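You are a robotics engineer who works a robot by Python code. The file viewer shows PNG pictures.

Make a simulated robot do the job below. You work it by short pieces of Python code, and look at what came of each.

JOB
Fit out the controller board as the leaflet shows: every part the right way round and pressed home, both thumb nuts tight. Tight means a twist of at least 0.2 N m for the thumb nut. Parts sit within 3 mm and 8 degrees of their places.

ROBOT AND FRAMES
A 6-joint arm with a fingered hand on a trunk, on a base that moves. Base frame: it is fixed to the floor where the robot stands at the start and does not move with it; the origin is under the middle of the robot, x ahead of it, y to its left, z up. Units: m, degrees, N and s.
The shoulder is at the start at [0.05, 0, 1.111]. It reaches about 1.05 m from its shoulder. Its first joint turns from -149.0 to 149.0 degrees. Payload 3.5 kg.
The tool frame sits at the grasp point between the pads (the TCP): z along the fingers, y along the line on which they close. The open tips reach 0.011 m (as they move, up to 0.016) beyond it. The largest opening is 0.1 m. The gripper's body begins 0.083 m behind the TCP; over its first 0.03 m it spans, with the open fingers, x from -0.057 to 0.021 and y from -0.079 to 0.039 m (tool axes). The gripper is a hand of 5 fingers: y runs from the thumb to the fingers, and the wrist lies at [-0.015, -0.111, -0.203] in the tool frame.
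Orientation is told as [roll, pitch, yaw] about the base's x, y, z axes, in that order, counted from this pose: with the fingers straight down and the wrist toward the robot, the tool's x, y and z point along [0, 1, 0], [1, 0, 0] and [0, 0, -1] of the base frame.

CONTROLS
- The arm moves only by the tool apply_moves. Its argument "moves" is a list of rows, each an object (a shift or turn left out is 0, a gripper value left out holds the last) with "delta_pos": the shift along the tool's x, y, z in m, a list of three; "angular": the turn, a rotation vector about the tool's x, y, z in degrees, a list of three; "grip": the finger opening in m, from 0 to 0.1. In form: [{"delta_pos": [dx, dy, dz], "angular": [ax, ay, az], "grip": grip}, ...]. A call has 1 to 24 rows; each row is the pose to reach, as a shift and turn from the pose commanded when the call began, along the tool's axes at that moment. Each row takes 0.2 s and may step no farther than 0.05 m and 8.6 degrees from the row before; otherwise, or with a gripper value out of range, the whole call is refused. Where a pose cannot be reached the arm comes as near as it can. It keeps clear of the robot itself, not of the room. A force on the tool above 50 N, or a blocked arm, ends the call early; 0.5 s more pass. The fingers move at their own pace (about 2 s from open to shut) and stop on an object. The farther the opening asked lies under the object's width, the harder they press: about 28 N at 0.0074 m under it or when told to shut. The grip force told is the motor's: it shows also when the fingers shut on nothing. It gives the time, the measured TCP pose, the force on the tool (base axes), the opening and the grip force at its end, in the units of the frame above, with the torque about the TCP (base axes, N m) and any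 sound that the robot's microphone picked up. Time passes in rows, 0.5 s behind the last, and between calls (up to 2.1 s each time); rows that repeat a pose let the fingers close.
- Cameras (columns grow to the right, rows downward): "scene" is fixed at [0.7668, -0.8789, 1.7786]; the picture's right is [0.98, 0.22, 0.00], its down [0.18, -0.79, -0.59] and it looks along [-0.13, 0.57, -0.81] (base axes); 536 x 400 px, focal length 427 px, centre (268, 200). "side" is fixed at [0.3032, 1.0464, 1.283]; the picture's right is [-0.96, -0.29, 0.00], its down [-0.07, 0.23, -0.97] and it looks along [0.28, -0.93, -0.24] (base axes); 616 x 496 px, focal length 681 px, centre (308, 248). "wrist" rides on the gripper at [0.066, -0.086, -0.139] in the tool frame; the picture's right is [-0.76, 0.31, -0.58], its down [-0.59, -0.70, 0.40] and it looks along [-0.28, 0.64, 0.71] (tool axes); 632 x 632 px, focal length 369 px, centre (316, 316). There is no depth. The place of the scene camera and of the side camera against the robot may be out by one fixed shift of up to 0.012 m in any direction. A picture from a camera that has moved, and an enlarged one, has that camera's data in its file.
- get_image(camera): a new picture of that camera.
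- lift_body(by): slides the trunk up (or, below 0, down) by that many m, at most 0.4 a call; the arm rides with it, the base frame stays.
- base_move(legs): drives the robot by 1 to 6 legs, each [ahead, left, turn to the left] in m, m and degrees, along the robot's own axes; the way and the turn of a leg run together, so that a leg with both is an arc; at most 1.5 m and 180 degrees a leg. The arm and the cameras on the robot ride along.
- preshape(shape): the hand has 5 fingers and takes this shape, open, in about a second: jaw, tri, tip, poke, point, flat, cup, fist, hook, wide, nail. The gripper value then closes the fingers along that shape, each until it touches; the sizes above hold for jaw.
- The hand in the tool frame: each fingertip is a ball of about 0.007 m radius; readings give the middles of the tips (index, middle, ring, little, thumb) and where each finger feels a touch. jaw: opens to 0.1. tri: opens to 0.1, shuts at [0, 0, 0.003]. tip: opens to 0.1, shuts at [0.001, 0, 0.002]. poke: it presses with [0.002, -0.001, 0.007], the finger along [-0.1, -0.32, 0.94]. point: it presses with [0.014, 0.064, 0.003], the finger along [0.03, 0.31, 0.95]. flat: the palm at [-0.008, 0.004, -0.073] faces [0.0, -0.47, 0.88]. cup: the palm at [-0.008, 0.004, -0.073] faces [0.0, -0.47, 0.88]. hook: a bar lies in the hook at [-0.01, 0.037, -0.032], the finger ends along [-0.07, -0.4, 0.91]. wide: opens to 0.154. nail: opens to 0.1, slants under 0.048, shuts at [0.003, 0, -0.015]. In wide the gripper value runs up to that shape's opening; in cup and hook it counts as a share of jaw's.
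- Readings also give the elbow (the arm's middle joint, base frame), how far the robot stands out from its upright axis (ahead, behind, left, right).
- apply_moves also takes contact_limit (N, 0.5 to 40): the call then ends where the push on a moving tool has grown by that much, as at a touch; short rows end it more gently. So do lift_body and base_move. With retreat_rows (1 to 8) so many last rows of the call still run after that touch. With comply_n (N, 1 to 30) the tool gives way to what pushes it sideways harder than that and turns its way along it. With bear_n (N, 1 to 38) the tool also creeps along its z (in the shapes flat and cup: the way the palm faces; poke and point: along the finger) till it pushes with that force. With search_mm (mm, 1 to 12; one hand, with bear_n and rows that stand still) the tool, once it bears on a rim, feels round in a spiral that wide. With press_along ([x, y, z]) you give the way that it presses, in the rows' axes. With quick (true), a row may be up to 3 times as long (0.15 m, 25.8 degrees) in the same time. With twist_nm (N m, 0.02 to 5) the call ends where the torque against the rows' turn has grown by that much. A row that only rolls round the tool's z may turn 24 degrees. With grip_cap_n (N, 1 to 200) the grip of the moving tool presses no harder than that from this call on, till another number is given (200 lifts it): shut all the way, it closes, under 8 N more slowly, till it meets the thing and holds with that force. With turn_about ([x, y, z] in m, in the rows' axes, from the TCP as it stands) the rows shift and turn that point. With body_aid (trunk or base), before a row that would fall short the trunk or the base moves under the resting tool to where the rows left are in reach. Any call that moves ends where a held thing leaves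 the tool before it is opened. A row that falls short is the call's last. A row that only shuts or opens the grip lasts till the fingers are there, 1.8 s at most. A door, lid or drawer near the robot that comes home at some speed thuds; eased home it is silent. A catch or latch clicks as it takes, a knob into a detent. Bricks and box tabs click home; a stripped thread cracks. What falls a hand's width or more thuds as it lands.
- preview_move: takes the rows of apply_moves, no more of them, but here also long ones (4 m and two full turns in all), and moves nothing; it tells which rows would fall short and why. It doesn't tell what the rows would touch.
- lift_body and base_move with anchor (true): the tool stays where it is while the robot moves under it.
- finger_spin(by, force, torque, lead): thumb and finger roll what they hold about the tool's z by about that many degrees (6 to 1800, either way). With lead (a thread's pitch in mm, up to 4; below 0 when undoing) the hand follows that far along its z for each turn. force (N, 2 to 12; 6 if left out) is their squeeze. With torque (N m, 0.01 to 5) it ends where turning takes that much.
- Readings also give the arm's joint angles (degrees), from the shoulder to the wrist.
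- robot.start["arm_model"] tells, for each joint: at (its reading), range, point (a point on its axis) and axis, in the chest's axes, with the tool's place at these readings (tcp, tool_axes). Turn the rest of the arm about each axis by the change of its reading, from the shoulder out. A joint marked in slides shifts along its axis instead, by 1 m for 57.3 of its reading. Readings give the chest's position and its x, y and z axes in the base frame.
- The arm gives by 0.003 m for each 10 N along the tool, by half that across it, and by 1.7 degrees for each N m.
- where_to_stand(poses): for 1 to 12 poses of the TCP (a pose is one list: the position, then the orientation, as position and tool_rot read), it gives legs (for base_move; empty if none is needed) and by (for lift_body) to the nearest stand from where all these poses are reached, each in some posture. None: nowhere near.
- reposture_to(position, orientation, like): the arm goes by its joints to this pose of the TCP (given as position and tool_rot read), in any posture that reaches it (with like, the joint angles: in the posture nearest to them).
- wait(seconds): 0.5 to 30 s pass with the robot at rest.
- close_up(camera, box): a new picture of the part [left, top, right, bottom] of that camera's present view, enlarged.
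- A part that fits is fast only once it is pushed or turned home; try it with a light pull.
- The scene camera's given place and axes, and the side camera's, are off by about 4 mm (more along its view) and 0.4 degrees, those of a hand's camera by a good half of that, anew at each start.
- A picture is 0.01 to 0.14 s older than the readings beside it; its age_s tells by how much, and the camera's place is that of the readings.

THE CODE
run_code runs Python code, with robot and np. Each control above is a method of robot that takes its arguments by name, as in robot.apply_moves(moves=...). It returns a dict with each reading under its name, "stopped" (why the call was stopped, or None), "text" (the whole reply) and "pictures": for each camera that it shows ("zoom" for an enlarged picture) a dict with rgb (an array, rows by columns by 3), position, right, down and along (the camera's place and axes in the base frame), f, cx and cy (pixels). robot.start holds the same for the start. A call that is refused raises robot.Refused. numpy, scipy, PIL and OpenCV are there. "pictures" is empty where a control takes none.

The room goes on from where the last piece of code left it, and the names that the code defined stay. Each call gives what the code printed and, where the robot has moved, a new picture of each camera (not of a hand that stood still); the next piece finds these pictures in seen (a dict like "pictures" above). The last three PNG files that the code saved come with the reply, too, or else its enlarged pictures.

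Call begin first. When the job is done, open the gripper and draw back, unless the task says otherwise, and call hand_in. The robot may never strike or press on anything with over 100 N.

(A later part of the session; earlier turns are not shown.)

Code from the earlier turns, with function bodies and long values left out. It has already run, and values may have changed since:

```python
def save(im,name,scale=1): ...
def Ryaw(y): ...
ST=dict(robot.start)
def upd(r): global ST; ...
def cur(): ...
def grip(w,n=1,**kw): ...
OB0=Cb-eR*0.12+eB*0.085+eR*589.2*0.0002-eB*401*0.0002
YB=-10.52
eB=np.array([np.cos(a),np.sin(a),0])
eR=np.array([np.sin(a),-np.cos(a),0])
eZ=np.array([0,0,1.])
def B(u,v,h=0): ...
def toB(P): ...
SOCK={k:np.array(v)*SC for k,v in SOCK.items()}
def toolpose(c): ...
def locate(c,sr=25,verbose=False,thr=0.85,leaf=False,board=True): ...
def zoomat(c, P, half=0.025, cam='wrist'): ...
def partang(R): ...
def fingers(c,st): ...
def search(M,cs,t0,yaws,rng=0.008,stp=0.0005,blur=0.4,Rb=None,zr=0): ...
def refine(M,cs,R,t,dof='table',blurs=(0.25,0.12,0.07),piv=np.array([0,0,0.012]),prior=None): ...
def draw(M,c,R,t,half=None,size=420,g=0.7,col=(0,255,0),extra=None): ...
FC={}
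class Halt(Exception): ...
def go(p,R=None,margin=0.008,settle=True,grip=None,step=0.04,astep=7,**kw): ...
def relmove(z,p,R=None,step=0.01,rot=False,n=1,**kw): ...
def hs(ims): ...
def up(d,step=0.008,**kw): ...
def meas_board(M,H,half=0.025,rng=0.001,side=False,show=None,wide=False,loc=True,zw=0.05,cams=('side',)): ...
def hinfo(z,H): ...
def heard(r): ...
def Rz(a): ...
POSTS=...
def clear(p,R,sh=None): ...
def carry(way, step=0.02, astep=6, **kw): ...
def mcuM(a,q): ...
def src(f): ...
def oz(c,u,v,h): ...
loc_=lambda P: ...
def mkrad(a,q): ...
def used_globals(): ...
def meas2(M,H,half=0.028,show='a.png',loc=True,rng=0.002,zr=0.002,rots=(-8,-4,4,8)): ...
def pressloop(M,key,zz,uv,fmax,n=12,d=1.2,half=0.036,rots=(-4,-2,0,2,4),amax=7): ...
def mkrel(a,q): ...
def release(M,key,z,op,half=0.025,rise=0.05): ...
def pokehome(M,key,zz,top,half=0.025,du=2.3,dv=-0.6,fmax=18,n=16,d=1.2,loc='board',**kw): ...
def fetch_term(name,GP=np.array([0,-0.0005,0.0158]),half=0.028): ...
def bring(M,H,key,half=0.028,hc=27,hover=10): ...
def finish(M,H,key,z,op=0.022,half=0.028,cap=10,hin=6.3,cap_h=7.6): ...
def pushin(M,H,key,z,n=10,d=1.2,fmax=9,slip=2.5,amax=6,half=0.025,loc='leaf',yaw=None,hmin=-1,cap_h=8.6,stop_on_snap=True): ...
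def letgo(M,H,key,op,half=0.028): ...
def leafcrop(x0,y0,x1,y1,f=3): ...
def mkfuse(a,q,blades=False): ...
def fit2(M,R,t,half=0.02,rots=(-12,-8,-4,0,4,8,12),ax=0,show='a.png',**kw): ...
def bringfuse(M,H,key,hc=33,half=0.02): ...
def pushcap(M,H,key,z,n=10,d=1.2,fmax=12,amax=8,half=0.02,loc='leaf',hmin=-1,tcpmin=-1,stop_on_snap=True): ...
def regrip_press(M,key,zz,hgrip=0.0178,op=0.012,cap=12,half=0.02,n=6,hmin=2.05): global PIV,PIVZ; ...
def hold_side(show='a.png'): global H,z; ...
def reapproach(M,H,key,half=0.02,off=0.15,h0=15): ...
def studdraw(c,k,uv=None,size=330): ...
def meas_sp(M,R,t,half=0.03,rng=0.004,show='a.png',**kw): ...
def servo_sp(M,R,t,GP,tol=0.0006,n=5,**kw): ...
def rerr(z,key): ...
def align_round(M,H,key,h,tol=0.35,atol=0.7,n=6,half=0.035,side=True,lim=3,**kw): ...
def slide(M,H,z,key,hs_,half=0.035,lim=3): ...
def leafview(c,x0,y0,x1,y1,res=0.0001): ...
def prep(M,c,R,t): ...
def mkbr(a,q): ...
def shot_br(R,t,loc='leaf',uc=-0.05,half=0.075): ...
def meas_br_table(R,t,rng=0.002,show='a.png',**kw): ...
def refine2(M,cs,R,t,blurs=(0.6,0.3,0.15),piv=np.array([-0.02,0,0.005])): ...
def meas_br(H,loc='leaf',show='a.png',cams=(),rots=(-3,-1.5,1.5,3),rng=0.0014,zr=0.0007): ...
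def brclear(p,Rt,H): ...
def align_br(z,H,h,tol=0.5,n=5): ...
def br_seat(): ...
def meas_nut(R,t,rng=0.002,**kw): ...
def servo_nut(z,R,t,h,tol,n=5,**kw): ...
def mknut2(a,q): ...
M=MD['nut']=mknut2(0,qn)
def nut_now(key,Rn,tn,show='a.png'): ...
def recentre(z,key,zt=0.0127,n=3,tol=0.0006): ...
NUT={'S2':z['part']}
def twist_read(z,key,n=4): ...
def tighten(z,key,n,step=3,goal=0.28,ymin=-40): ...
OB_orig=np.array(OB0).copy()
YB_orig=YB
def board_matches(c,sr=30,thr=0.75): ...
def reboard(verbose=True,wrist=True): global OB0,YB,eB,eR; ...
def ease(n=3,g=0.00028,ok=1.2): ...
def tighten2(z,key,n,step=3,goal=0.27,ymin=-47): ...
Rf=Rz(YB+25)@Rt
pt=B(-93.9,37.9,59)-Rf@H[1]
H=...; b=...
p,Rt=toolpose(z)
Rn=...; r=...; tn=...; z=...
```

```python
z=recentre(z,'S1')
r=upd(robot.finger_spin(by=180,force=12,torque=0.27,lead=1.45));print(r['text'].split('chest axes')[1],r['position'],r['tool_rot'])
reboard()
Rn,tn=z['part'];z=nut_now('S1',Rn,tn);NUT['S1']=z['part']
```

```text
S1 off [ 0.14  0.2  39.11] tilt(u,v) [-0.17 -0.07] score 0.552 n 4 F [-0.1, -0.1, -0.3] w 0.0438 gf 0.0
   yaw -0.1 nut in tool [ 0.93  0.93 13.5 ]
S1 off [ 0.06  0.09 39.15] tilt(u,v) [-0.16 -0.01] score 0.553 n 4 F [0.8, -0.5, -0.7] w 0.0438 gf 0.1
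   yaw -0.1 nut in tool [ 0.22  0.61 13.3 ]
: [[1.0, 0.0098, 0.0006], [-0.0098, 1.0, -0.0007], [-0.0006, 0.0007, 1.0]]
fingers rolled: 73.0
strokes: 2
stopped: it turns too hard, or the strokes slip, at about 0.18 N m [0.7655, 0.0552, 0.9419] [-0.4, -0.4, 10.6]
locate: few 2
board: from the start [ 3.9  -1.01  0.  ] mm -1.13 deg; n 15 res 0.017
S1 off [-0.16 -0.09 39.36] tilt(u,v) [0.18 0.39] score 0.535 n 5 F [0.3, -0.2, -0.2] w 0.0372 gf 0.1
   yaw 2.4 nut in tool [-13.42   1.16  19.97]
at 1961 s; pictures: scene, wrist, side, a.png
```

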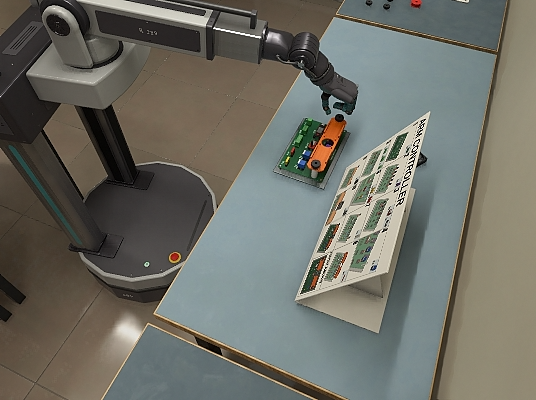

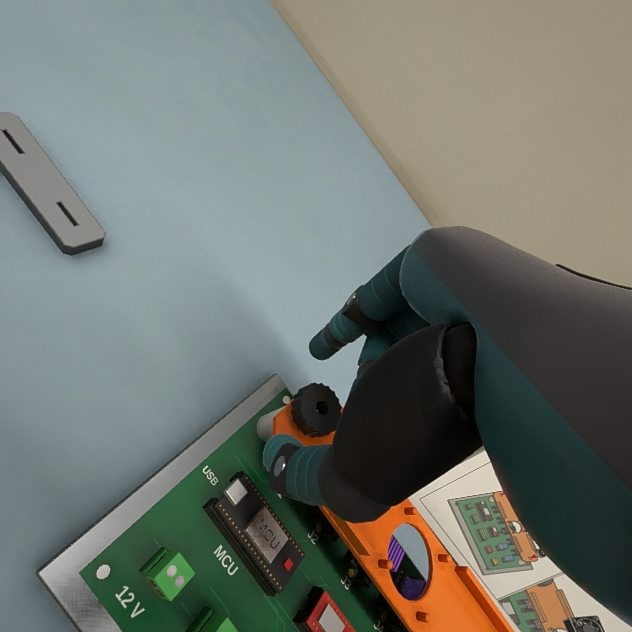

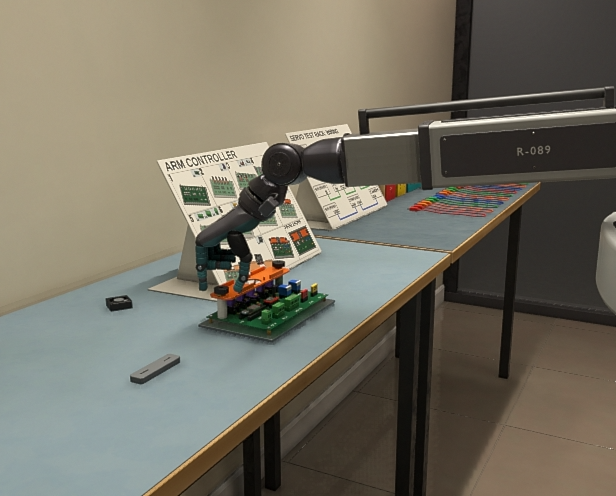

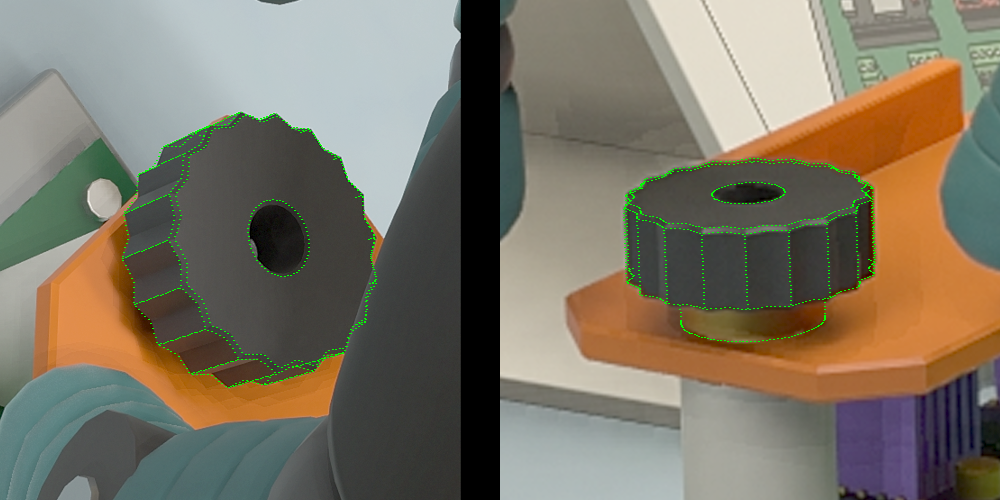

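```python
print(r['text'])
up(0.03,0.008,contact_limit=3)
go(B(-93.9,37.9,39+48),Ryaw(YB))
r=upd(robot.preshape(shape='tri'));grip(0.05,2);grip(0.036,3);print(ST['fingertips'],ST['width'])
def recentre2(z,key,zt,xo=0.0,yo=0.0005,n=3,tol=0.0006):
    for i in range(n):
        Rn,tn=z['part'];p,Rt=toolpose(z);e=B(*SOCK[key],toB(tn)[2])+Rt@[-xo,-yo,0]+[0,0,zt]-p
        if abs(e).max()<tol: break
        r=relmove(z,p+e,contact_limit=3,step=0.004);z=nut_now(key,Rn,tn)
        if r['stopped']: break
    return z
z=nut_now('S1',*NUT['S1'])
z=recentre2(z,'S1',0.026,0.002,tol=0.001)
z=recentre2(z,'S1',0.0128,0.002,tol=0.0007);print(ST.get('touch'),ST['fingertips'])
```

```text
time_s: 1957.9
position: [0.7655, 0.0552, 0.9419]
tool_rot: [-0.4, -0.4, 10.6]
wrist_force: [0.3, -0.2, -0.2]
ft_torque: [0.01, 0.0, -0.01]
width: 0.0372
grasp_force: 0.1
shape: tip
fingertips: [[0.0, 0.0291, 0.0046], [-0.0087, -0.0117, -0.032], [-0.0231, -0.0159, -0.0418], [-0.0332, -0.0153, -0.048], [0.0006, -0.0307, 0.003]]
joint angles: [-1.4, 84.3, 0.0, 5.5, 6.7, -47.4, -11.8]
elbow: [0.5562, 0.0178, 1.1563]
trunk travel left (down, up): [-0.696, 0.014]
robot x, y, heading: [0.0383, 0.0025, 0.7]
stands out: [0.774, 0.348, 0.31, 0.31]
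chest position: [0.0347, 0.0015, 1.2002]
chest axes: [[1.0, 0.0098, 0.0006], [-0.0098, 1.0, -0.0007], [-0.0006, 0.0007, 1.0]]
fingers rolled: 73.0
strokes: 2
stopped: it turns too hard, or the strokes slip, at about 0.18 N m
[[0.0091, 0.025, 0.0036], [-0.0094, 0.0252, 0.0029], [-0.0249, -0.0169, -0.041], [-0.0321, -0.0167, -0.049], [-0.0005, -0.0252, 0.0027]] 0.0368
S1 off [ 0.05  0.23 39.12] tilt(u,v) [-0.01 -0.04] score 0.555 n 5 F [-0.02, -0.03, -0.05] w 0.0368 gf 0.2
   yaw 2.3 nut in tool [ 1.38 -0.81 46.08]
S1 off [-0.    0.03 39.11] tilt(u,v) [-0.17  0.03] score 0.554 n 4 F [0.2, 0.5, 0.5] w 0.0367 gf 0.2
   yaw 2.2 nut in tool [ 1.11  0.68 25.63]
S1 off [ 0.22  0.24 39.05] tilt(u,v) [-0.14 -0.41] score 0.541 n 4 F [0.7, 0.1, -0.2] w 0.0367 gf 0.0
   yaw 2.3 nut in tool [ 1.49  0.88 13.55]
S1 off [ 0.05  0.11 39.08] tilt(u,v) [-0.15 -0.01] score 0.535 n 4 F [-0.5, 0.0, -0.6] w 0.0367 gf 0.0
   yaw 2.2 nut in tool [ 2.18  0.71 12.3 ]
None [[0.0091, 0.025, 0.0036], [-0.0094, 0.0252, 0.0029], [-0.0231, -0.0171, -0.0395], [-0.0321, -0.0167, -0.049], [-0.0005, -0.0252, 0.0027]]
at 1975 s; pictures: scene, wrist, side, a.png
```

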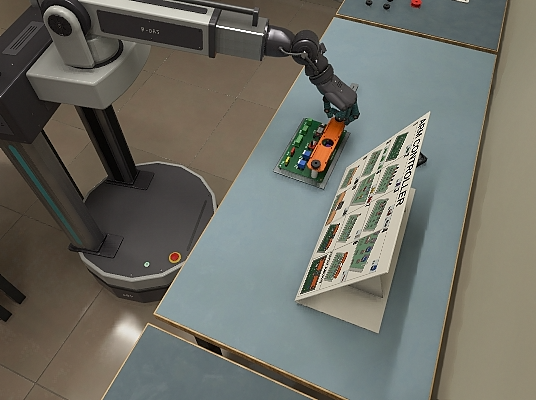

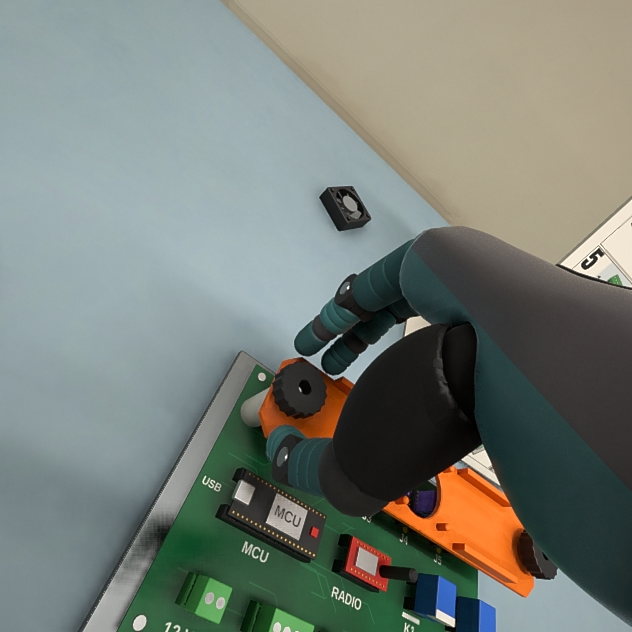

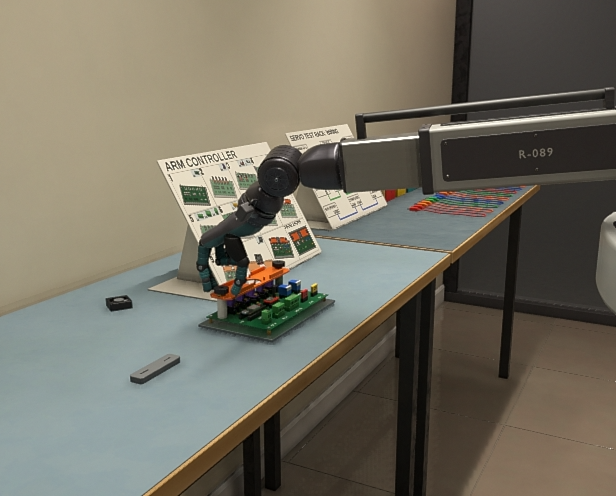

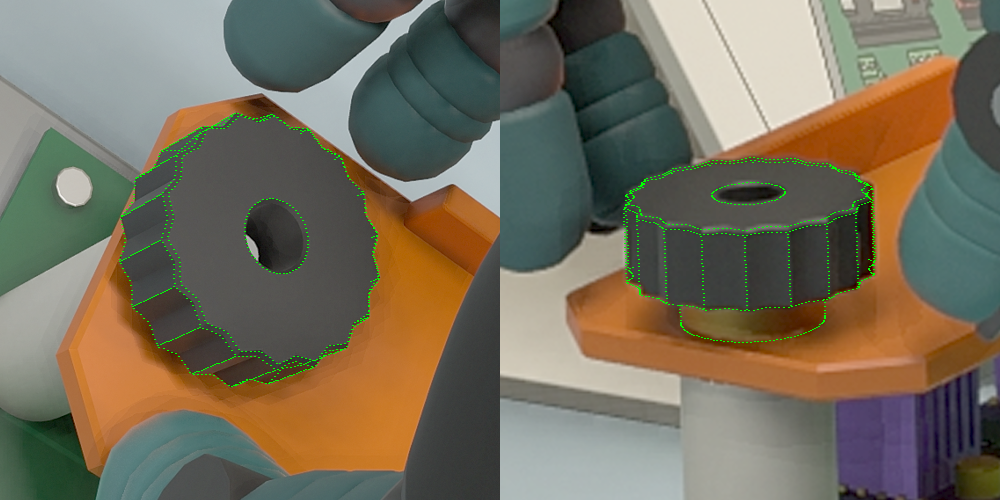

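```python
for cap in (6,12,18,24,30):
    r=grip(0.0,5,grip_cap_n=cap);print(cap,r['grasp_force'],r['width'],r.get('mean force'),r['ft_torque'],[np.round(np.array(x)*1000,1).tolist() if x else None for x in (ST.get('touch') or [])]);ease(2,ok=1.5)
reboard(wrist=False)
z=nut_now('S1',*z['part']);twist_read(z,'S1',2)
```

```text
6 4.4 0.0177 [0.76, -0.47, 0.09] [-0.01, 0.01, -0.04] [[7.4, 12.1, 3.7], [-5.7, 10.6, 2.6], None, None, [0.8, -11.0, 3.1]]
12 12.1 0.0172 [0.53, -0.5, 0.19] [0.0, -0.01, -0.05] [[8.5, 12.4, 3.6], [-6.4, 9.1, 3.1], None, None, [0.9, -10.7, 2.9]]
18 17.8 0.0148 [0.62, -1.54, 0.17] [0.03, -0.01, -0.03] [[8.2, 11.4, 3.9], [-6.0, 9.0, 2.8], None, None, [-0.4, -10.3, 3.5]]
   ease F [0.27, -1.19, -0.11] T [-0.01, -0.01, -0.05]
24 24.1 0.0127 [-0.75, -0.45, 0.0] [0.01, -0.02, -0.05] [[9.2, 11.8, 3.7], [-6.7, 9.3, 2.9], None, None, [0.2, -10.9, 3.2]]
30 28.3 0.0112 [-1.75, 1.85, -0.08] [0.01, -0.01, -0.01] [[2.7, 14.0, 3.6], [-3.3, 12.2, 4.5], None, None, [3.3, -11.6, 2.5]]
   ease F [-1.29, -0.67, -0.15] T [0.04, -0.03, -0.05]
board: from the start [ 4.09 -1.21  0.  ] mm -1.28 deg; n 15 res 0.01
S1 off [ 0.17  0.29 39.07] tilt(u,v) [-0.1  -0.12] score 0.493 n 5 F [-1.29, -0.67, -0.15] w 0.0117 gf 27.8
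   yaw -8.6 nut in tool [ 0.75  1.24 12.72]
   Tz nut -0.141 T [-0.015 -0.06  -0.14 ] F [-1.    0.04  0.09] w 0.0054 gf 28.1 yaw -11.9 touch [[10.3, 8.6, 3.2], [-5.5, 8.7, 3.1], None, None, [-10.3, -3.8, -1.6]]
at 1985 s; pictures: scene, wrist, side, a.png
```

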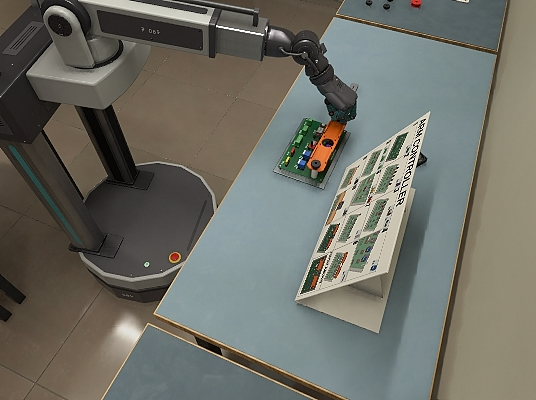

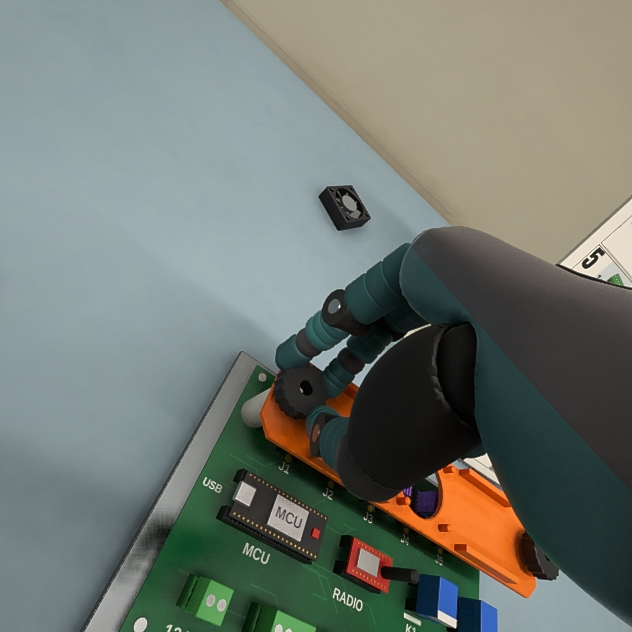

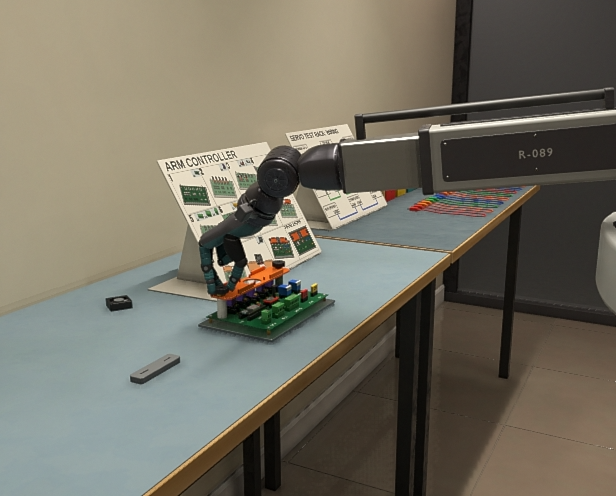

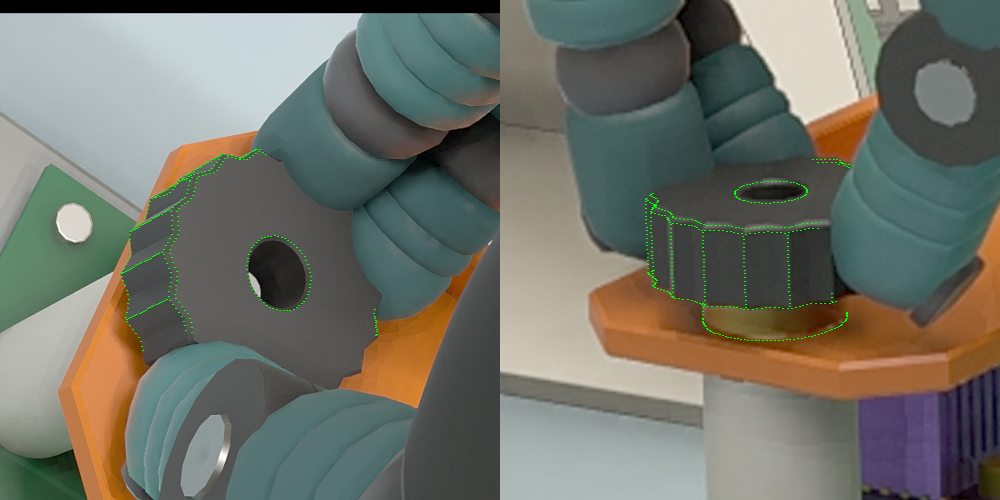

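```python
r=grip(0.036,4);print(r['width'],r.get('touch'),r.get('mean force'),r['fingertips'],heard(r))
r=grip(0.036,4);print(r['fingertips'])
reboard(wrist=False)
z=nut_now('S1',*z['part'])
```

```text
0.0372 None [1.35, 0.25, 0.85] [[0.009, 0.0251, 0.0039], [-0.0095, 0.0246, 0.0033], [-0.0246, -0.0162, -0.0391], [-0.0337, -0.0164, -0.0487], [0.0001, -0.0262, 0.0027]] 
[[0.009, 0.0251, 0.0039], [-0.0095, 0.0246, 0.0033], [-0.0246, -0.0162, -0.0391], [-0.0337, -0.0164, -0.0487], [0.0001, -0.0262, 0.0027]]
board: from the start [ 2.72 -0.59  0.  ] mm -0.57 deg; n 15 res 0.012
S1 off [-0.01  0.07 39.37] tilt(u,v) [0.04 0.05] score 0.541 n 4 F [-0.17, -0.19, 0.07] w 0.0372 gf 0.0
   yaw -17.4 nut in tool [ 1.59 -2.13 11.94]
at 1988 s; pictures: scene, wrist, side, a.png
```

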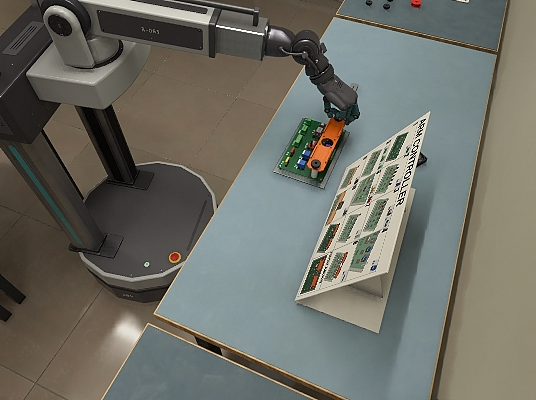

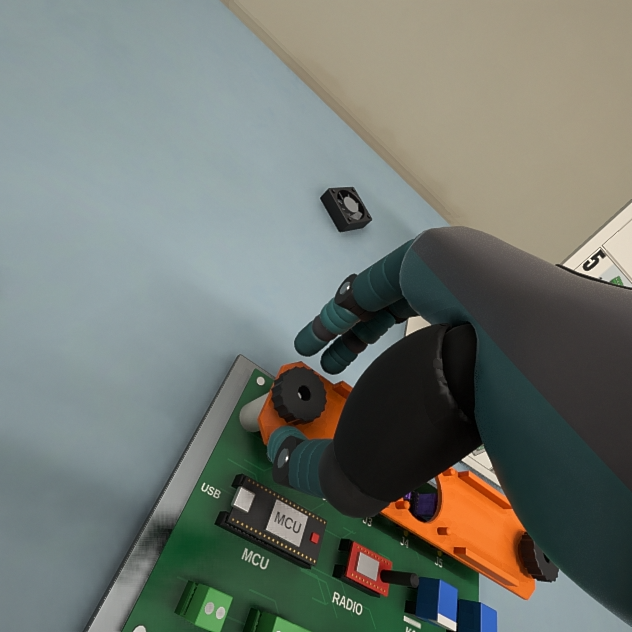

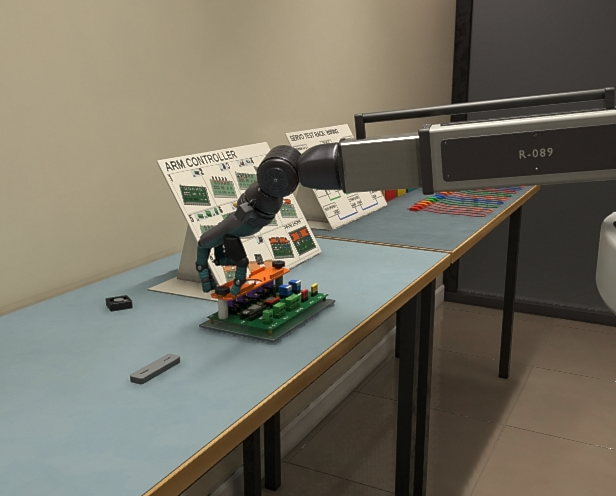

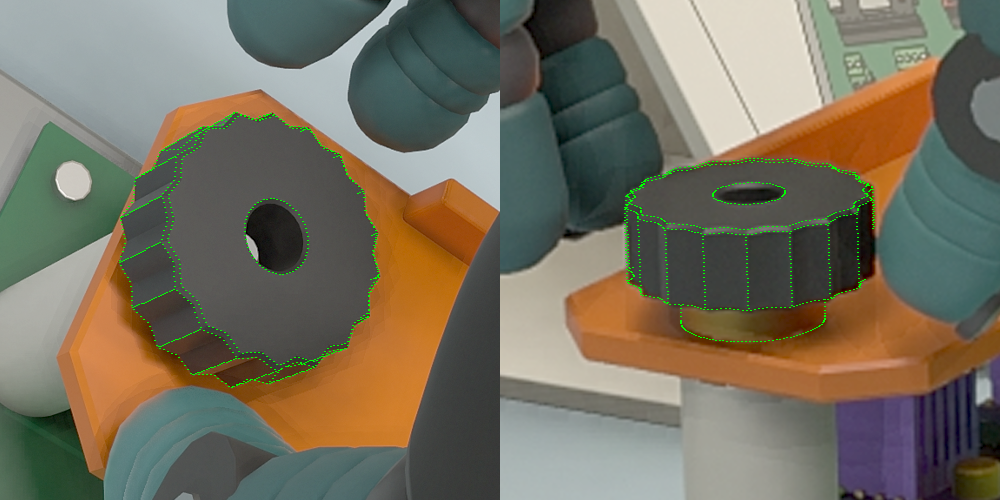

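```python
z=recentre2(z,'S1',0.0128,0.0045,0.001,tol=0.0007)
for cap in (6,12,18):
    r=grip(0.0,5,grip_cap_n=cap);print(cap,r['grasp_force'],r['width'],r.get('mean force'),r['ft_torque'],[np.round(np.array(x)*1000,1).tolist() if x else None for x in (ST.get('touch') or [])]);ease(2,ok=1.5)
def tighten3(z,key,n,step=3,goal=0.27,ymin=-60):
    for i in range(n):
        p,Rt=toolpose(z);piv=Rt.T@(B(*SOCK[key],48)+eR*0.0001+eB*0.0002-p)
        if step:
            row=dict(angular=[0,0,float(step)])
            r=upd(robot.apply_moves(moves=[dict(angular=[0,0,step/2]),row,row,row],turn_about=[float(x) for x in piv]))
            print('step F',r.get('mean force'),'T',r['ft_torque'],heard(r),r['stopped'])
            ease(2,ok=2.0)
        reboard(False,wrist=False)
        Rn,tn=z['part'];tn=B(*SOCK[key],39.1)
        c=robot.get_image(camera='wrist')['pictures']['wrist'];c=locate(c,leaf=True,thr=0.75)
        zz=zoomat(c,tn+[0,0,0.008],0.028);zz['caps']=fingers(zz,ST);zz['n']=c.get('n',0);q=zoomat(FC['side'],tn+[0,0,0.008],0.03,'side');q['caps']=zz['caps'];cs=[zz,q]
        b=search(M,cs,tn,partang(Rn)[2]+np.arange(-10,6,1.),0.001);Rn,t2,s=refine(M,cs,b[0][2],b[0][3],'table');zz['part']=(Rn,t2);z=zz;p,Rt=toolpose(z)
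        print('nut yaw-board %.1f'%(partang(Rn)[2]-YB),'score %.2f'%s,'board',((OB0-OB_orig)*1000).round(1)[:2],round(YB-YB_orig,2),'in tool',(Rt.T@(t2-p)*1000).round(1),'n',zz['n'])
        T=twist_read(z,key,2);ft=np.array(ST['fingertips'])
        if T>goal or ST['stopped'] or ST['tool_rot'][2]<ymin or ft[4][0]<-0.006: break
    save(hs([draw(M,c,Rn,t2,size=500,half=30,g=0.6) for c in cs]),'a.png');return z
z=tighten3(z,'S1',1,step=0)
z=tighten3(z,'S1',4,step=4)
```

```text
S1 off [ 0.22  0.27 39.18] tilt(u,v) [-0.27 -0.32] score 0.534 n 4 F [0.0, -0.1, 0.3] w 0.0372 gf 0.0
   yaw -17.5 nut in tool [ 3.57  2.15 12.54]
S1 off [ 0.19  0.24 39.14] tilt(u,v) [-0.3  -0.01] score 0.534 n 4 F [-0.5, -0.8, -0.3] w 0.0372 gf 0.1
   yaw -17.5 nut in tool [ 4.73  1.36 13.66]
S1 off [ 0.19  0.23 39.15] tilt(u,v) [-0.19 -0.18] score 0.539 n 4 F [0.0, -0.2, -0.2] w 0.0372 gf 0.1
   yaw -17.4 nut in tool [ 3.89  1.03 12.81]
6 4.0 0.0191 [0.35, -0.32, 0.06] [0.01, 0.0, -0.03] [[9.2, 13.1, 3.6], [-5.0, 8.1, 3.7], None, None, [0.0, -10.8, 3.3]]
12 8.5 0.018 [0.34, -0.75, -0.07] [0.02, -0.02, -0.04] [[8.4, 12.4, 3.5], [-4.2, 8.2, 2.9], None, None, [-0.5, -10.1, 1.7]]
18 12.1 0.0152 [-0.14, -0.89, 0.03] [-0.02, -0.02, -0.03] [[8.0, 13.6, 4.4], [-5.3, 8.5, 3.8], None, None, [0.6, -11.1, 3.7]]
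nut yaw-board -6.2 score 0.48 board [ 2.7 -0.6] -0.56 in tool [ 4.4  1.4 13.2] n 6
   Tz nut -0.018 T [ 0.01  -0.045 -0.02 ] F [-0.02 -1.06  0.1 ] w 0.0152 gf 12.7 yaw -11.7 touch [[7.9, 13.1, 4.2], [-4.9, 7.4, 4.6], None, None, [0.1, -10.7, 3.5]]
step F [0.66, -0.15, 0.92] T [-0.03, -0.05, -0.01]  None
nut yaw-board -6.3 score 0.49 board [ 2.7 -0.6] -0.56 in tool [ 4.2  1.1 12.8] n 6
   Tz nut 0.007 T [0.01  0.    0.005] F [ 0.74  0.32 -0.28] w 0.0163 gf 12.5 yaw -15.9 touch [[7.9, 12.8, 3.2], [-6.3, 7.2, 3.0], None, None, [-1.4, -9.5, 2.0]]
step F [-0.45, 0.9, -0.17] T [0.02, -0.02, 0.01]  None
nut yaw-board -6.6 score 0.48 board [ 2.7 -0.6] -0.56 in tool [ 4.7  0.5 12.7] n 9
   Tz nut 0.042 T [ 0.    -0.035  0.045] F [-0.46  0.38  0.24] w 0.014 gf 17.9 yaw -19.8 touch [[8.3, 11.6, 3.9], [-6.3, 7.9, 4.1], None, None, [-0.2, -10.1, 2.3]]
step F [-1.09, -1.09, 2.03] T [-0.02, -0.04, 0.06]  None
nut yaw-board -7.1 score 0.49 board [ 2.7 -0.6] -0.56 in tool [ 5.1  0.3 12.3] n 9
   Tz nut 0.072 T [-0.005 -0.045  0.075] F [-1.28 -1.44  2.04] w 0.0142 gf 18.2 yaw -23.5 touch [[9.6, 11.7, 3.8], [-4.7, 7.8, 2.7], None, None, [-0.2, -10.6, 1.5]]
step F [-2.21, -2.1, 0.0] T [0.03, -0.05, 0.09]  None
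   ease F [-2.76, -0.87, -0.01] T [-0.02, -0.05, 0.11]
   ease F [-2.76, -2.22, 0.39] T [-0.02, -0.05, 0.13]
nut yaw-board -11.5 score 0.50 board [ 2.7 -0.6] -0.57 in tool [ 6.9  1.7 12.8] n 11
   Tz nut 0.093 T [-0.015 -0.015  0.1  ] F [-2.9  -1.91  0.46] w 0.0127 gf 17.4 yaw -27.6 touch [[7.0, 13.9, 4.3], [-3.7, 7.2, 1.6], None, None, [2.3, -8.9, 2.6]]
at 2005 s; pictures: scene, wrist, side, a.png
```

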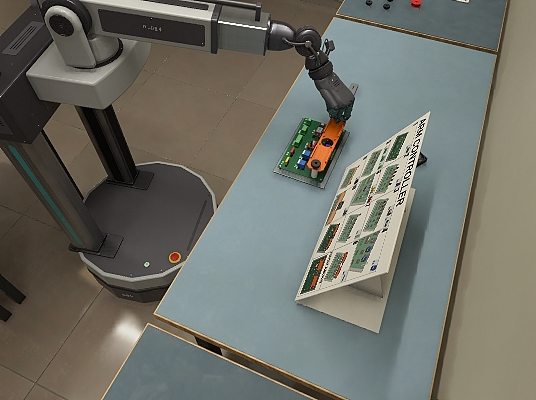

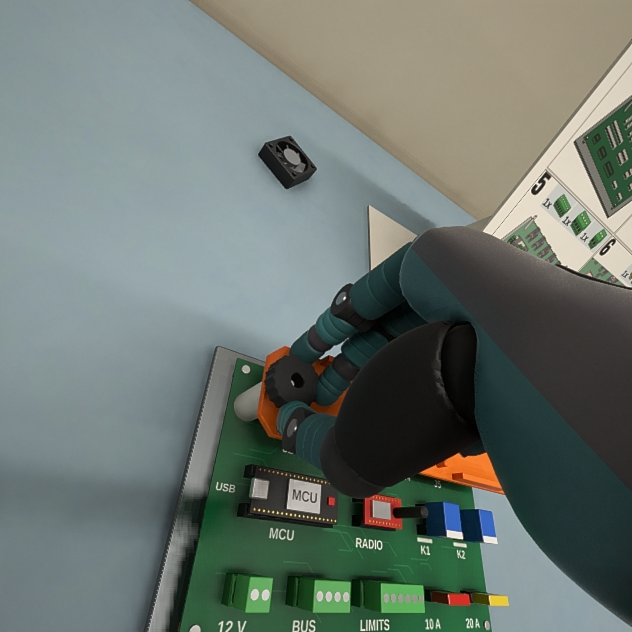

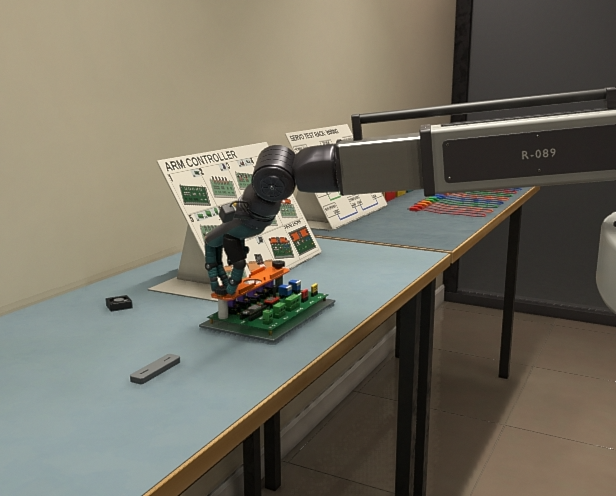

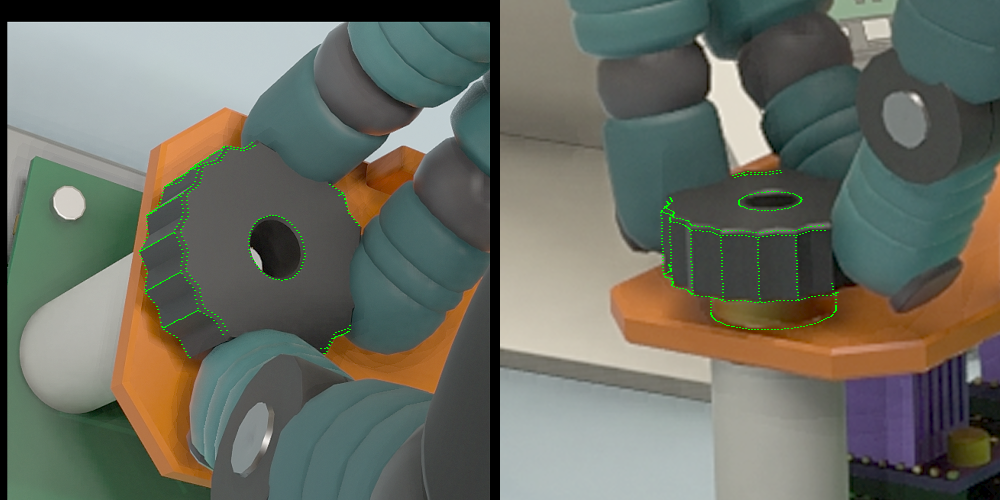

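```python
import re
exec(src(tighten3).replace('ease(2,ok=2.0)','ease(1,g=0.0002,ok=3.8)').replace('def tighten3','def tighten4'))
p,Rt=toolpose(z);relmove(z,p+Rt@[0.0006,0,0],n=2)
r=grip(0.0,3,grip_cap_n=22)
z=tighten4(z,'S1',6,step=5,ymin=-100)
```

```text
step F [-1.67, -0.95, 1.27] T [0.0, -0.03, 0.07]  None
nut yaw-board -11.6 score 0.48 board [ 2.7 -0.6] -0.57 in tool [ 6.2  1.7 13.1] n 18
   Tz nut 0.082 T [-0.04 -0.06  0.09] F [-1.66 -0.02  1.76] w 0.009 gf 22.3 yaw -32.6 touch [[7.7, 14.3, 3.9], [-4.8, 4.5, 3.4], None, None, [0.4, -8.9, 1.7]]
step F [-1.88, -0.73, 0.71] T [-0.02, -0.02, 0.12]  None
nut yaw-board -14.8 score 0.47 board [ 2.7 -0.6] -0.57 in tool [ 6.   1.6 13.2] n 24
   Tz nut 0.085 T [-0.03  -0.04   0.095] F [-2.86 -0.26  1.46] w 0.0084 gf 22.3 yaw -37.7 touch [[5.8, 15.1, 4.0], [-5.1, 5.8, 1.7], None, None, [1.0, -9.5, 1.8]]
step F [-2.19, -1.18, -0.26] T [-0.06, -0.06, 0.1]  None
nut yaw-board -22.4 score 0.49 board [ 2.7 -0.6] -0.57 in tool [ 6.   2.2 13.4] n 27
   Tz nut 0.112 T [-0.015 -0.02   0.115] F [-2.38 -0.81  0.04] w 0.0081 gf 21.6 yaw -42.5 touch [[6.8, 15.3, 3.7], [-5.8, 5.0, 4.4], None, None, [-0.2, -9.4, 2.3]]
step F [-3.21, -0.53, -0.4] T [0.0, -0.04, 0.14]  None
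nut yaw-board -23.9 score 0.46 board [ 2.7 -0.6] -0.57 in tool [ 5.6  1.8 13.4] n 31
   Tz nut 0.126 T [-0.07   0.01   0.135] F [-2.76  0.18 -0.49] w 0.0082 gf 22.3 yaw -47.7 touch [[6.4, 14.8, 4.3], [-5.7, 5.4, 4.8], None, None, [0.0, -9.1, 2.5]]
step F [-3.78, 0.49, -0.26] T [-0.01, 0.01, 0.13]  None
   ease F [1.17, -0.17, -0.41] T [-0.05, -0.07, 0.17]
nut yaw-board -27.9 score 0.44 board [ 2.7 -0.6] -0.57 in tool [ 6.   2.4 13.2] n 33
   Tz nut 0.145 T [-0.035 -0.035  0.145] F [1.03 0.35 0.22] w 0.0085 gf 21.8 yaw -52.4 touch [[6.2, 15.0, 4.1], [-4.8, 4.7, 3.7], None, None, [0.1, -7.4, 1.9]]
step F [-0.2, 0.35, 0.06] T [-0.04, -0.02, 0.16]  None
nut yaw-board -33.6 score 0.43 board [ 2.7 -0.6] -0.57 in tool [ 6.4  2.2 13.1] n 40
   Tz nut 0.141 T [-0.01  -0.025  0.145] F [ 0.08  0.62 -0.2 ] w 0.0085 gf 22.2 yaw -57.4 touch [[6.1, 14.2, 3.6], [-5.6, 4.4, 2.8], None, None, [1.4, -8.4, 2.1]]
at 2019 s; pictures: scene, wrist, side, a.png
```

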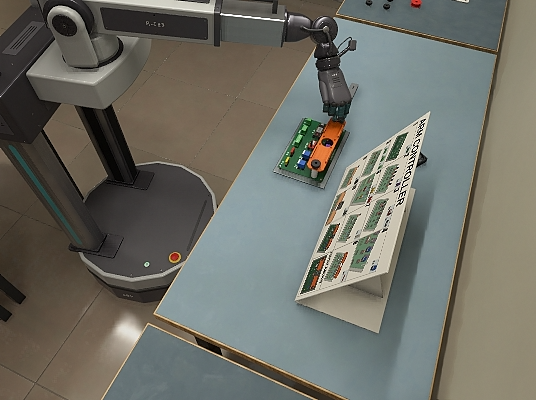

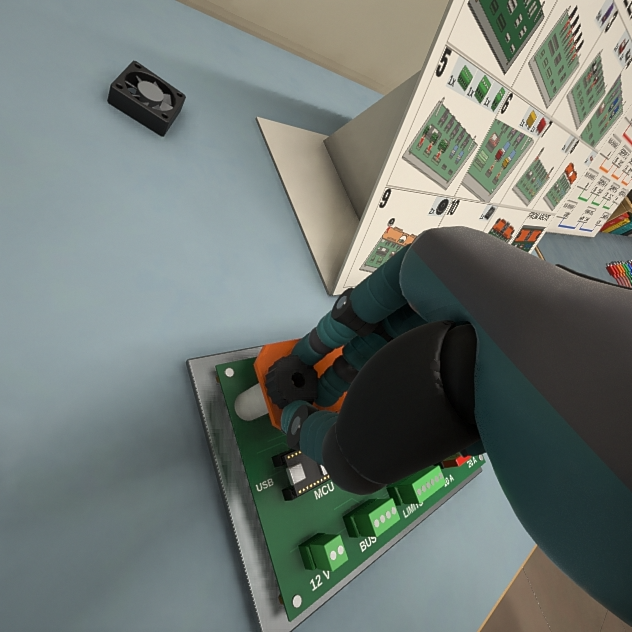

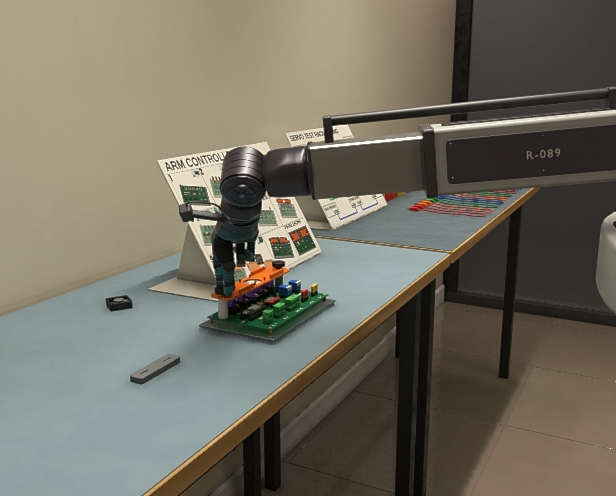

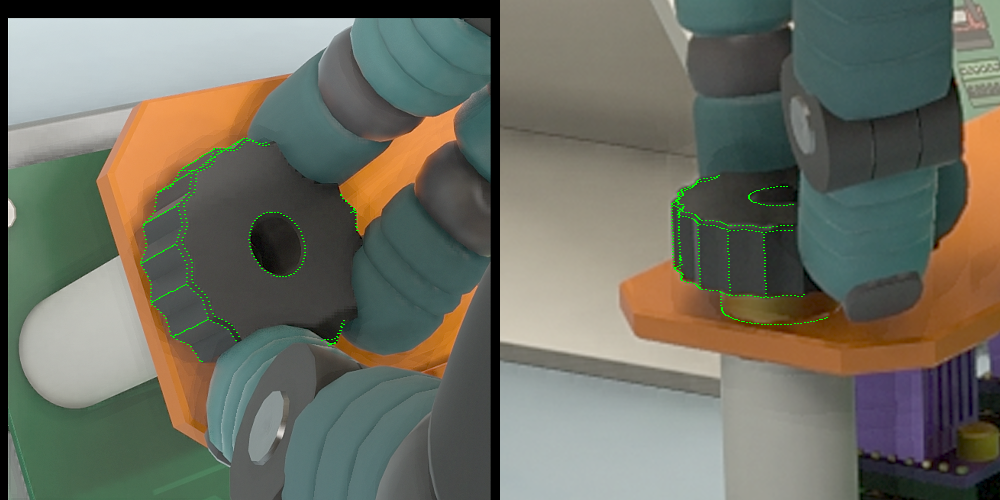

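```python
print([l for l in ST['text'].split('\n') if 'allow' in l or 'joint' in l])
p,Rt=cur();print(robot.preview_move(moves=[dict(angular=[0,0,a]) for a in (15,30,45,55)])['text'],[clear(p,Ryaw(y)) for y in (-80,-110)])
z=tighten4(z,'S1',6,step=5,ymin=-105)
```

```text
['joint angles: [-11.0, 84.2, 0.0, 8.0, -35.9, -72.7, 76.5]']
every row is in reach
fingertips at the last pose, as now bent (base frame): [[0.761, 0.022, 0.93], [0.75, 0.04, 0.931], [0.748, 0.068, 0.99], [0.739, 0.069, 0.998], [0.766, 0.054, 0.933]] [{'leaf': 0.1271, 'il': 22, 'wall': 0.3555, 'iw': 8, 'table': 0.078, 'post': (-0.0004, 'br1', 22)}, {'leaf': 0.1313, 'il': 22, 'wall': 0.3081, 'iw': 8, 'table': 0.078, 'post': (-0.0004, 'br1', 22)}]
step F [-5.43, -1.24, -0.36] T [-0.05, 0.02, -0.02]  None
   ease F [-5.3, -2.98, -0.07] T [-0.01, 0.0, -0.03]
nut yaw-board -33.5 score 0.45 board [ 2.7 -0.6] -0.58 in tool [ 8.8  2.5 13. ] n 43
   Tz nut -0.005 T [-0.05  -0.015 -0.02 ] F [-5.   -2.86 -0.22] w 0.0079 gf 21.7 yaw -63.0 touch [[6.5, 14.6, 3.7], [-3.7, 3.3, 2.9], None, None, [2.2, -6.8, 1.5]]
step F [-3.97, -2.57, -0.01] T [-0.05, -0.01, 0.02]  None
   ease F [-2.55, -5.39, 0.16] T [-0.08, -0.04, 0.01]
nut yaw-board -32.8 score 0.46 board [ 2.8 -0.6] -0.58 in tool [ 8.8  0.9 12.8] n 43
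   Tz nut -0.020 T [-0.045 -0.005 -0.055] F [-3.9  -5.45 -0.07] w 0.0 gf 22.0 yaw -68.2 touch [[18.6, 10.9, 3.2], None, None, None, [0.6, -6.1, 2.4]]
step F [-0.92, -3.88, -0.06] T [-0.04, -0.01, 0.03]  None
   ease F [0.84, -1.95, 1.69] T [0.03, -0.06, 0.03]
nut yaw-board -27.1 score 0.45 board [3.7 0.7] -0.55 in tool [10.4 -0.1 12.4] n 39
   Tz nut 0.061 T [-0.02 -0.03  0.04] F [ 1.07 -1.72  1.74] w 0.0 gf 22.4 yaw -72.7 touch [[12.1, 11.7, 4.5], None, None, None, [-3.4, -5.3, 2.3]]
step F [0.8, -4.07, 1.07] T [-0.05, -0.03, 0.06]  None
   ease F [-0.83, -3.4, 0.39] T [-0.03, -0.02, 0.03]
nut yaw-board -29.8 score 0.47 board [3.7 0.7] -0.55 in tool [10.2 -0.1 12.6] n 31
   Tz nut 0.075 T [-0.015 -0.025  0.045] F [-0.86 -3.22  0.18] w 0.0 gf 22.4 yaw -77.7 touch [[11.6, 12.6, 3.7], None, None, None, [-2.9, -5.4, 1.9]]
step F [-1.1, -2.1, 0.06] T [-0.05, -0.02, 0.1]  None
nut yaw-board -33.2 score 0.48 board [3.7 0.7] -0.55 in tool [10.1 -0.6 12.6] n 27
   Tz nut 0.121 T [-0.02  0.01  0.1 ] F [-0.96 -2.36 -0.16] w 0.0 gf 21.8 yaw -82.5 touch [[11.1, 12.0, 2.9], None, None, None, [-2.7, -4.5, 2.3]]
step F [-1.29, -2.05, 1.58] T [-0.06, 0.01, 0.09]  None
nut yaw-board -37.2 score 0.48 board [3.7 0.7] -0.55 in tool [10.  -0.9 12.4] n 22
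   Tz nut 0.121 T [ 0.005 -0.025  0.1  ] F [-0.86 -2.25  1.57] w 0.0 gf 21.9 yaw -87.6 touch [[11.6, 11.7, 3.8], None, None, None, [-3.9, -5.4, 2.0]]
at 2035 s; pictures: scene, wrist, side, a.png
```

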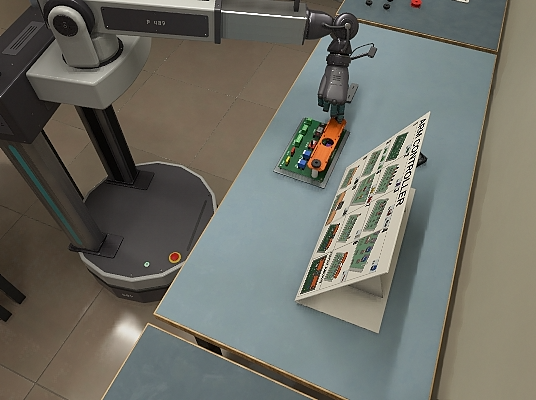

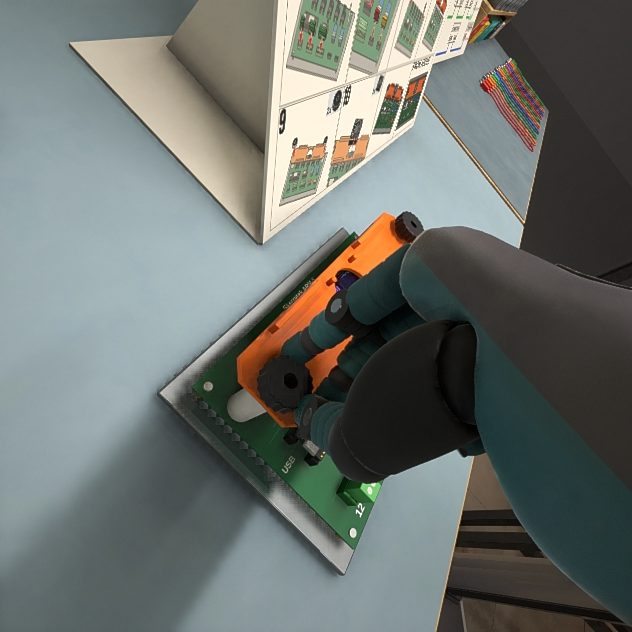

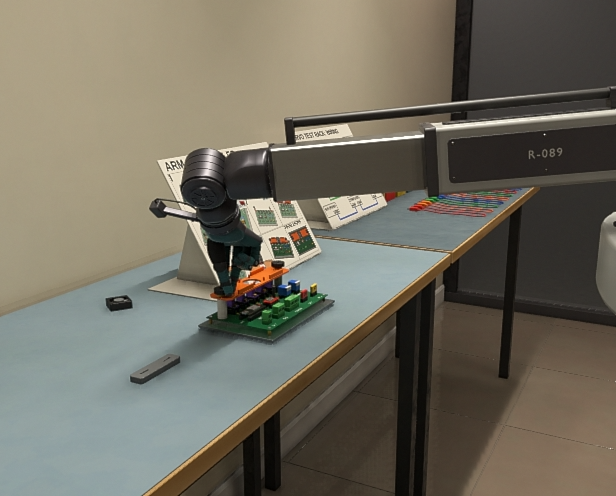

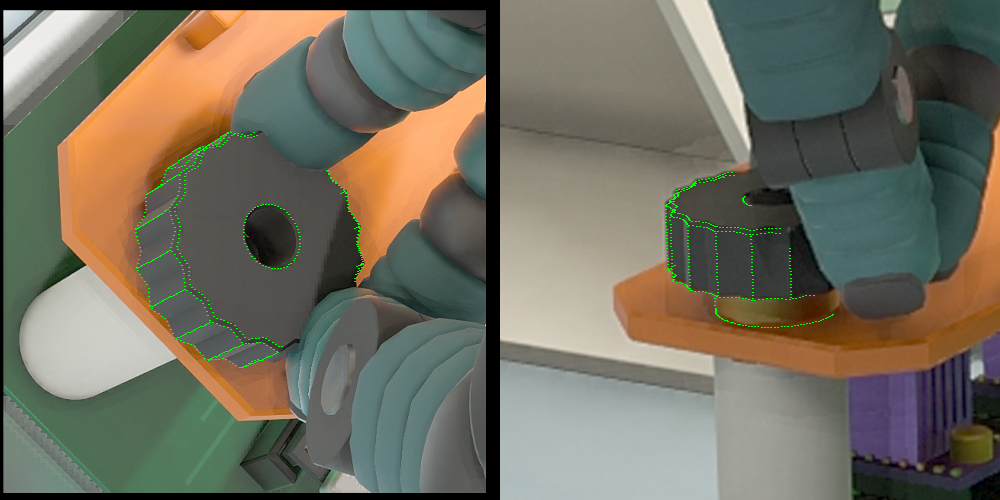

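```python
r=grip(0.026,3);print(r['width'],r.get('touch'),r.get('mean force'),r['fingertips'],heard(r))
r=up(0.008,0.002,contact_limit=4);print(r['stopped']);grip(0.036,2);r=up(0.02,0.007,contact_limit=4)
reboard(wrist=False)
go(B(-93.9,37.9,39+42),Ryaw(YB+3),astep=6)
grip(0.05,2);grip(0.036,3);print(ST['fingertips'])
z=nut_now('S1',*z['part'])
z=recentre2(z,'S1',0.026,-0.0015,tol=0.001)
z=recentre2(z,'S1',0.0128,-0.0015,tol=0.0007);print(ST.get('touch'),ST['fingertips'],partang(z['part'][0])[2]-YB)
```

```text
0.026 None [0.94, -0.98, 1.61] [[0.0083, 0.0208, 0.004], [-0.0093, 0.0201, 0.004], [-0.0247, -0.0172, -0.0413], [-0.0334, -0.0152, -0.0487], [-0.0008, -0.0208, 0.0031]] 
None
board: from the start [3.68 0.72 0.  ] mm -0.55 deg; n 15 res 0.009
[[0.0086, 0.0248, 0.0037], [-0.0094, 0.0242, 0.0028], [-0.0247, -0.0172, -0.0413], [-0.0335, -0.0154, -0.0486], [0.0006, -0.0263, 0.003]]
S1 off [ 0.11  0.22 39.15] tilt(u,v) [-0.11 -0.18] score 0.569 n 5 F [-0.16, 0.19, -0.17] w 0.0356 gf 0.0
   yaw -48.6 nut in tool [ 0.16  0.8  41.11]
S1 off [ 0.11  0.16 39.13] tilt(u,v) [-0.13 -0.  ] score 0.561 n 4 F [-0.9, 0.3, 0.4] w 0.0356 gf 0.0
   yaw -48.5 nut in tool [-2.41  0.37 26.36]
S1 off [ 0.13  0.21 39.13] tilt(u,v) [-0.19  0.09] score 0.532 n 4 F [-0.2, 0.8, 0.7] w 0.0356 gf 0.0
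   yaw -48.6 nut in tool [-0.68  2.32 13.62]
S1 off [ 0.14  0.15 39.16] tilt(u,v) [-0.19  0.01] score 0.544 n 4 F [0.7, 0.4, -0.1] w 0.0356 gf 0.1
   yaw -48.6 nut in tool [-1.51  0.99 12.37]
None [[0.0086, 0.0248, 0.0037], [-0.0094, 0.0242, 0.0028], [-0.0247, -0.0172, -0.0413], [-0.0335, -0.0154, -0.0486], [0.0006, -0.0263, 0.003]] -37.51521837101527
at 2049 s; pictures: scene, wrist, side, a.png
```

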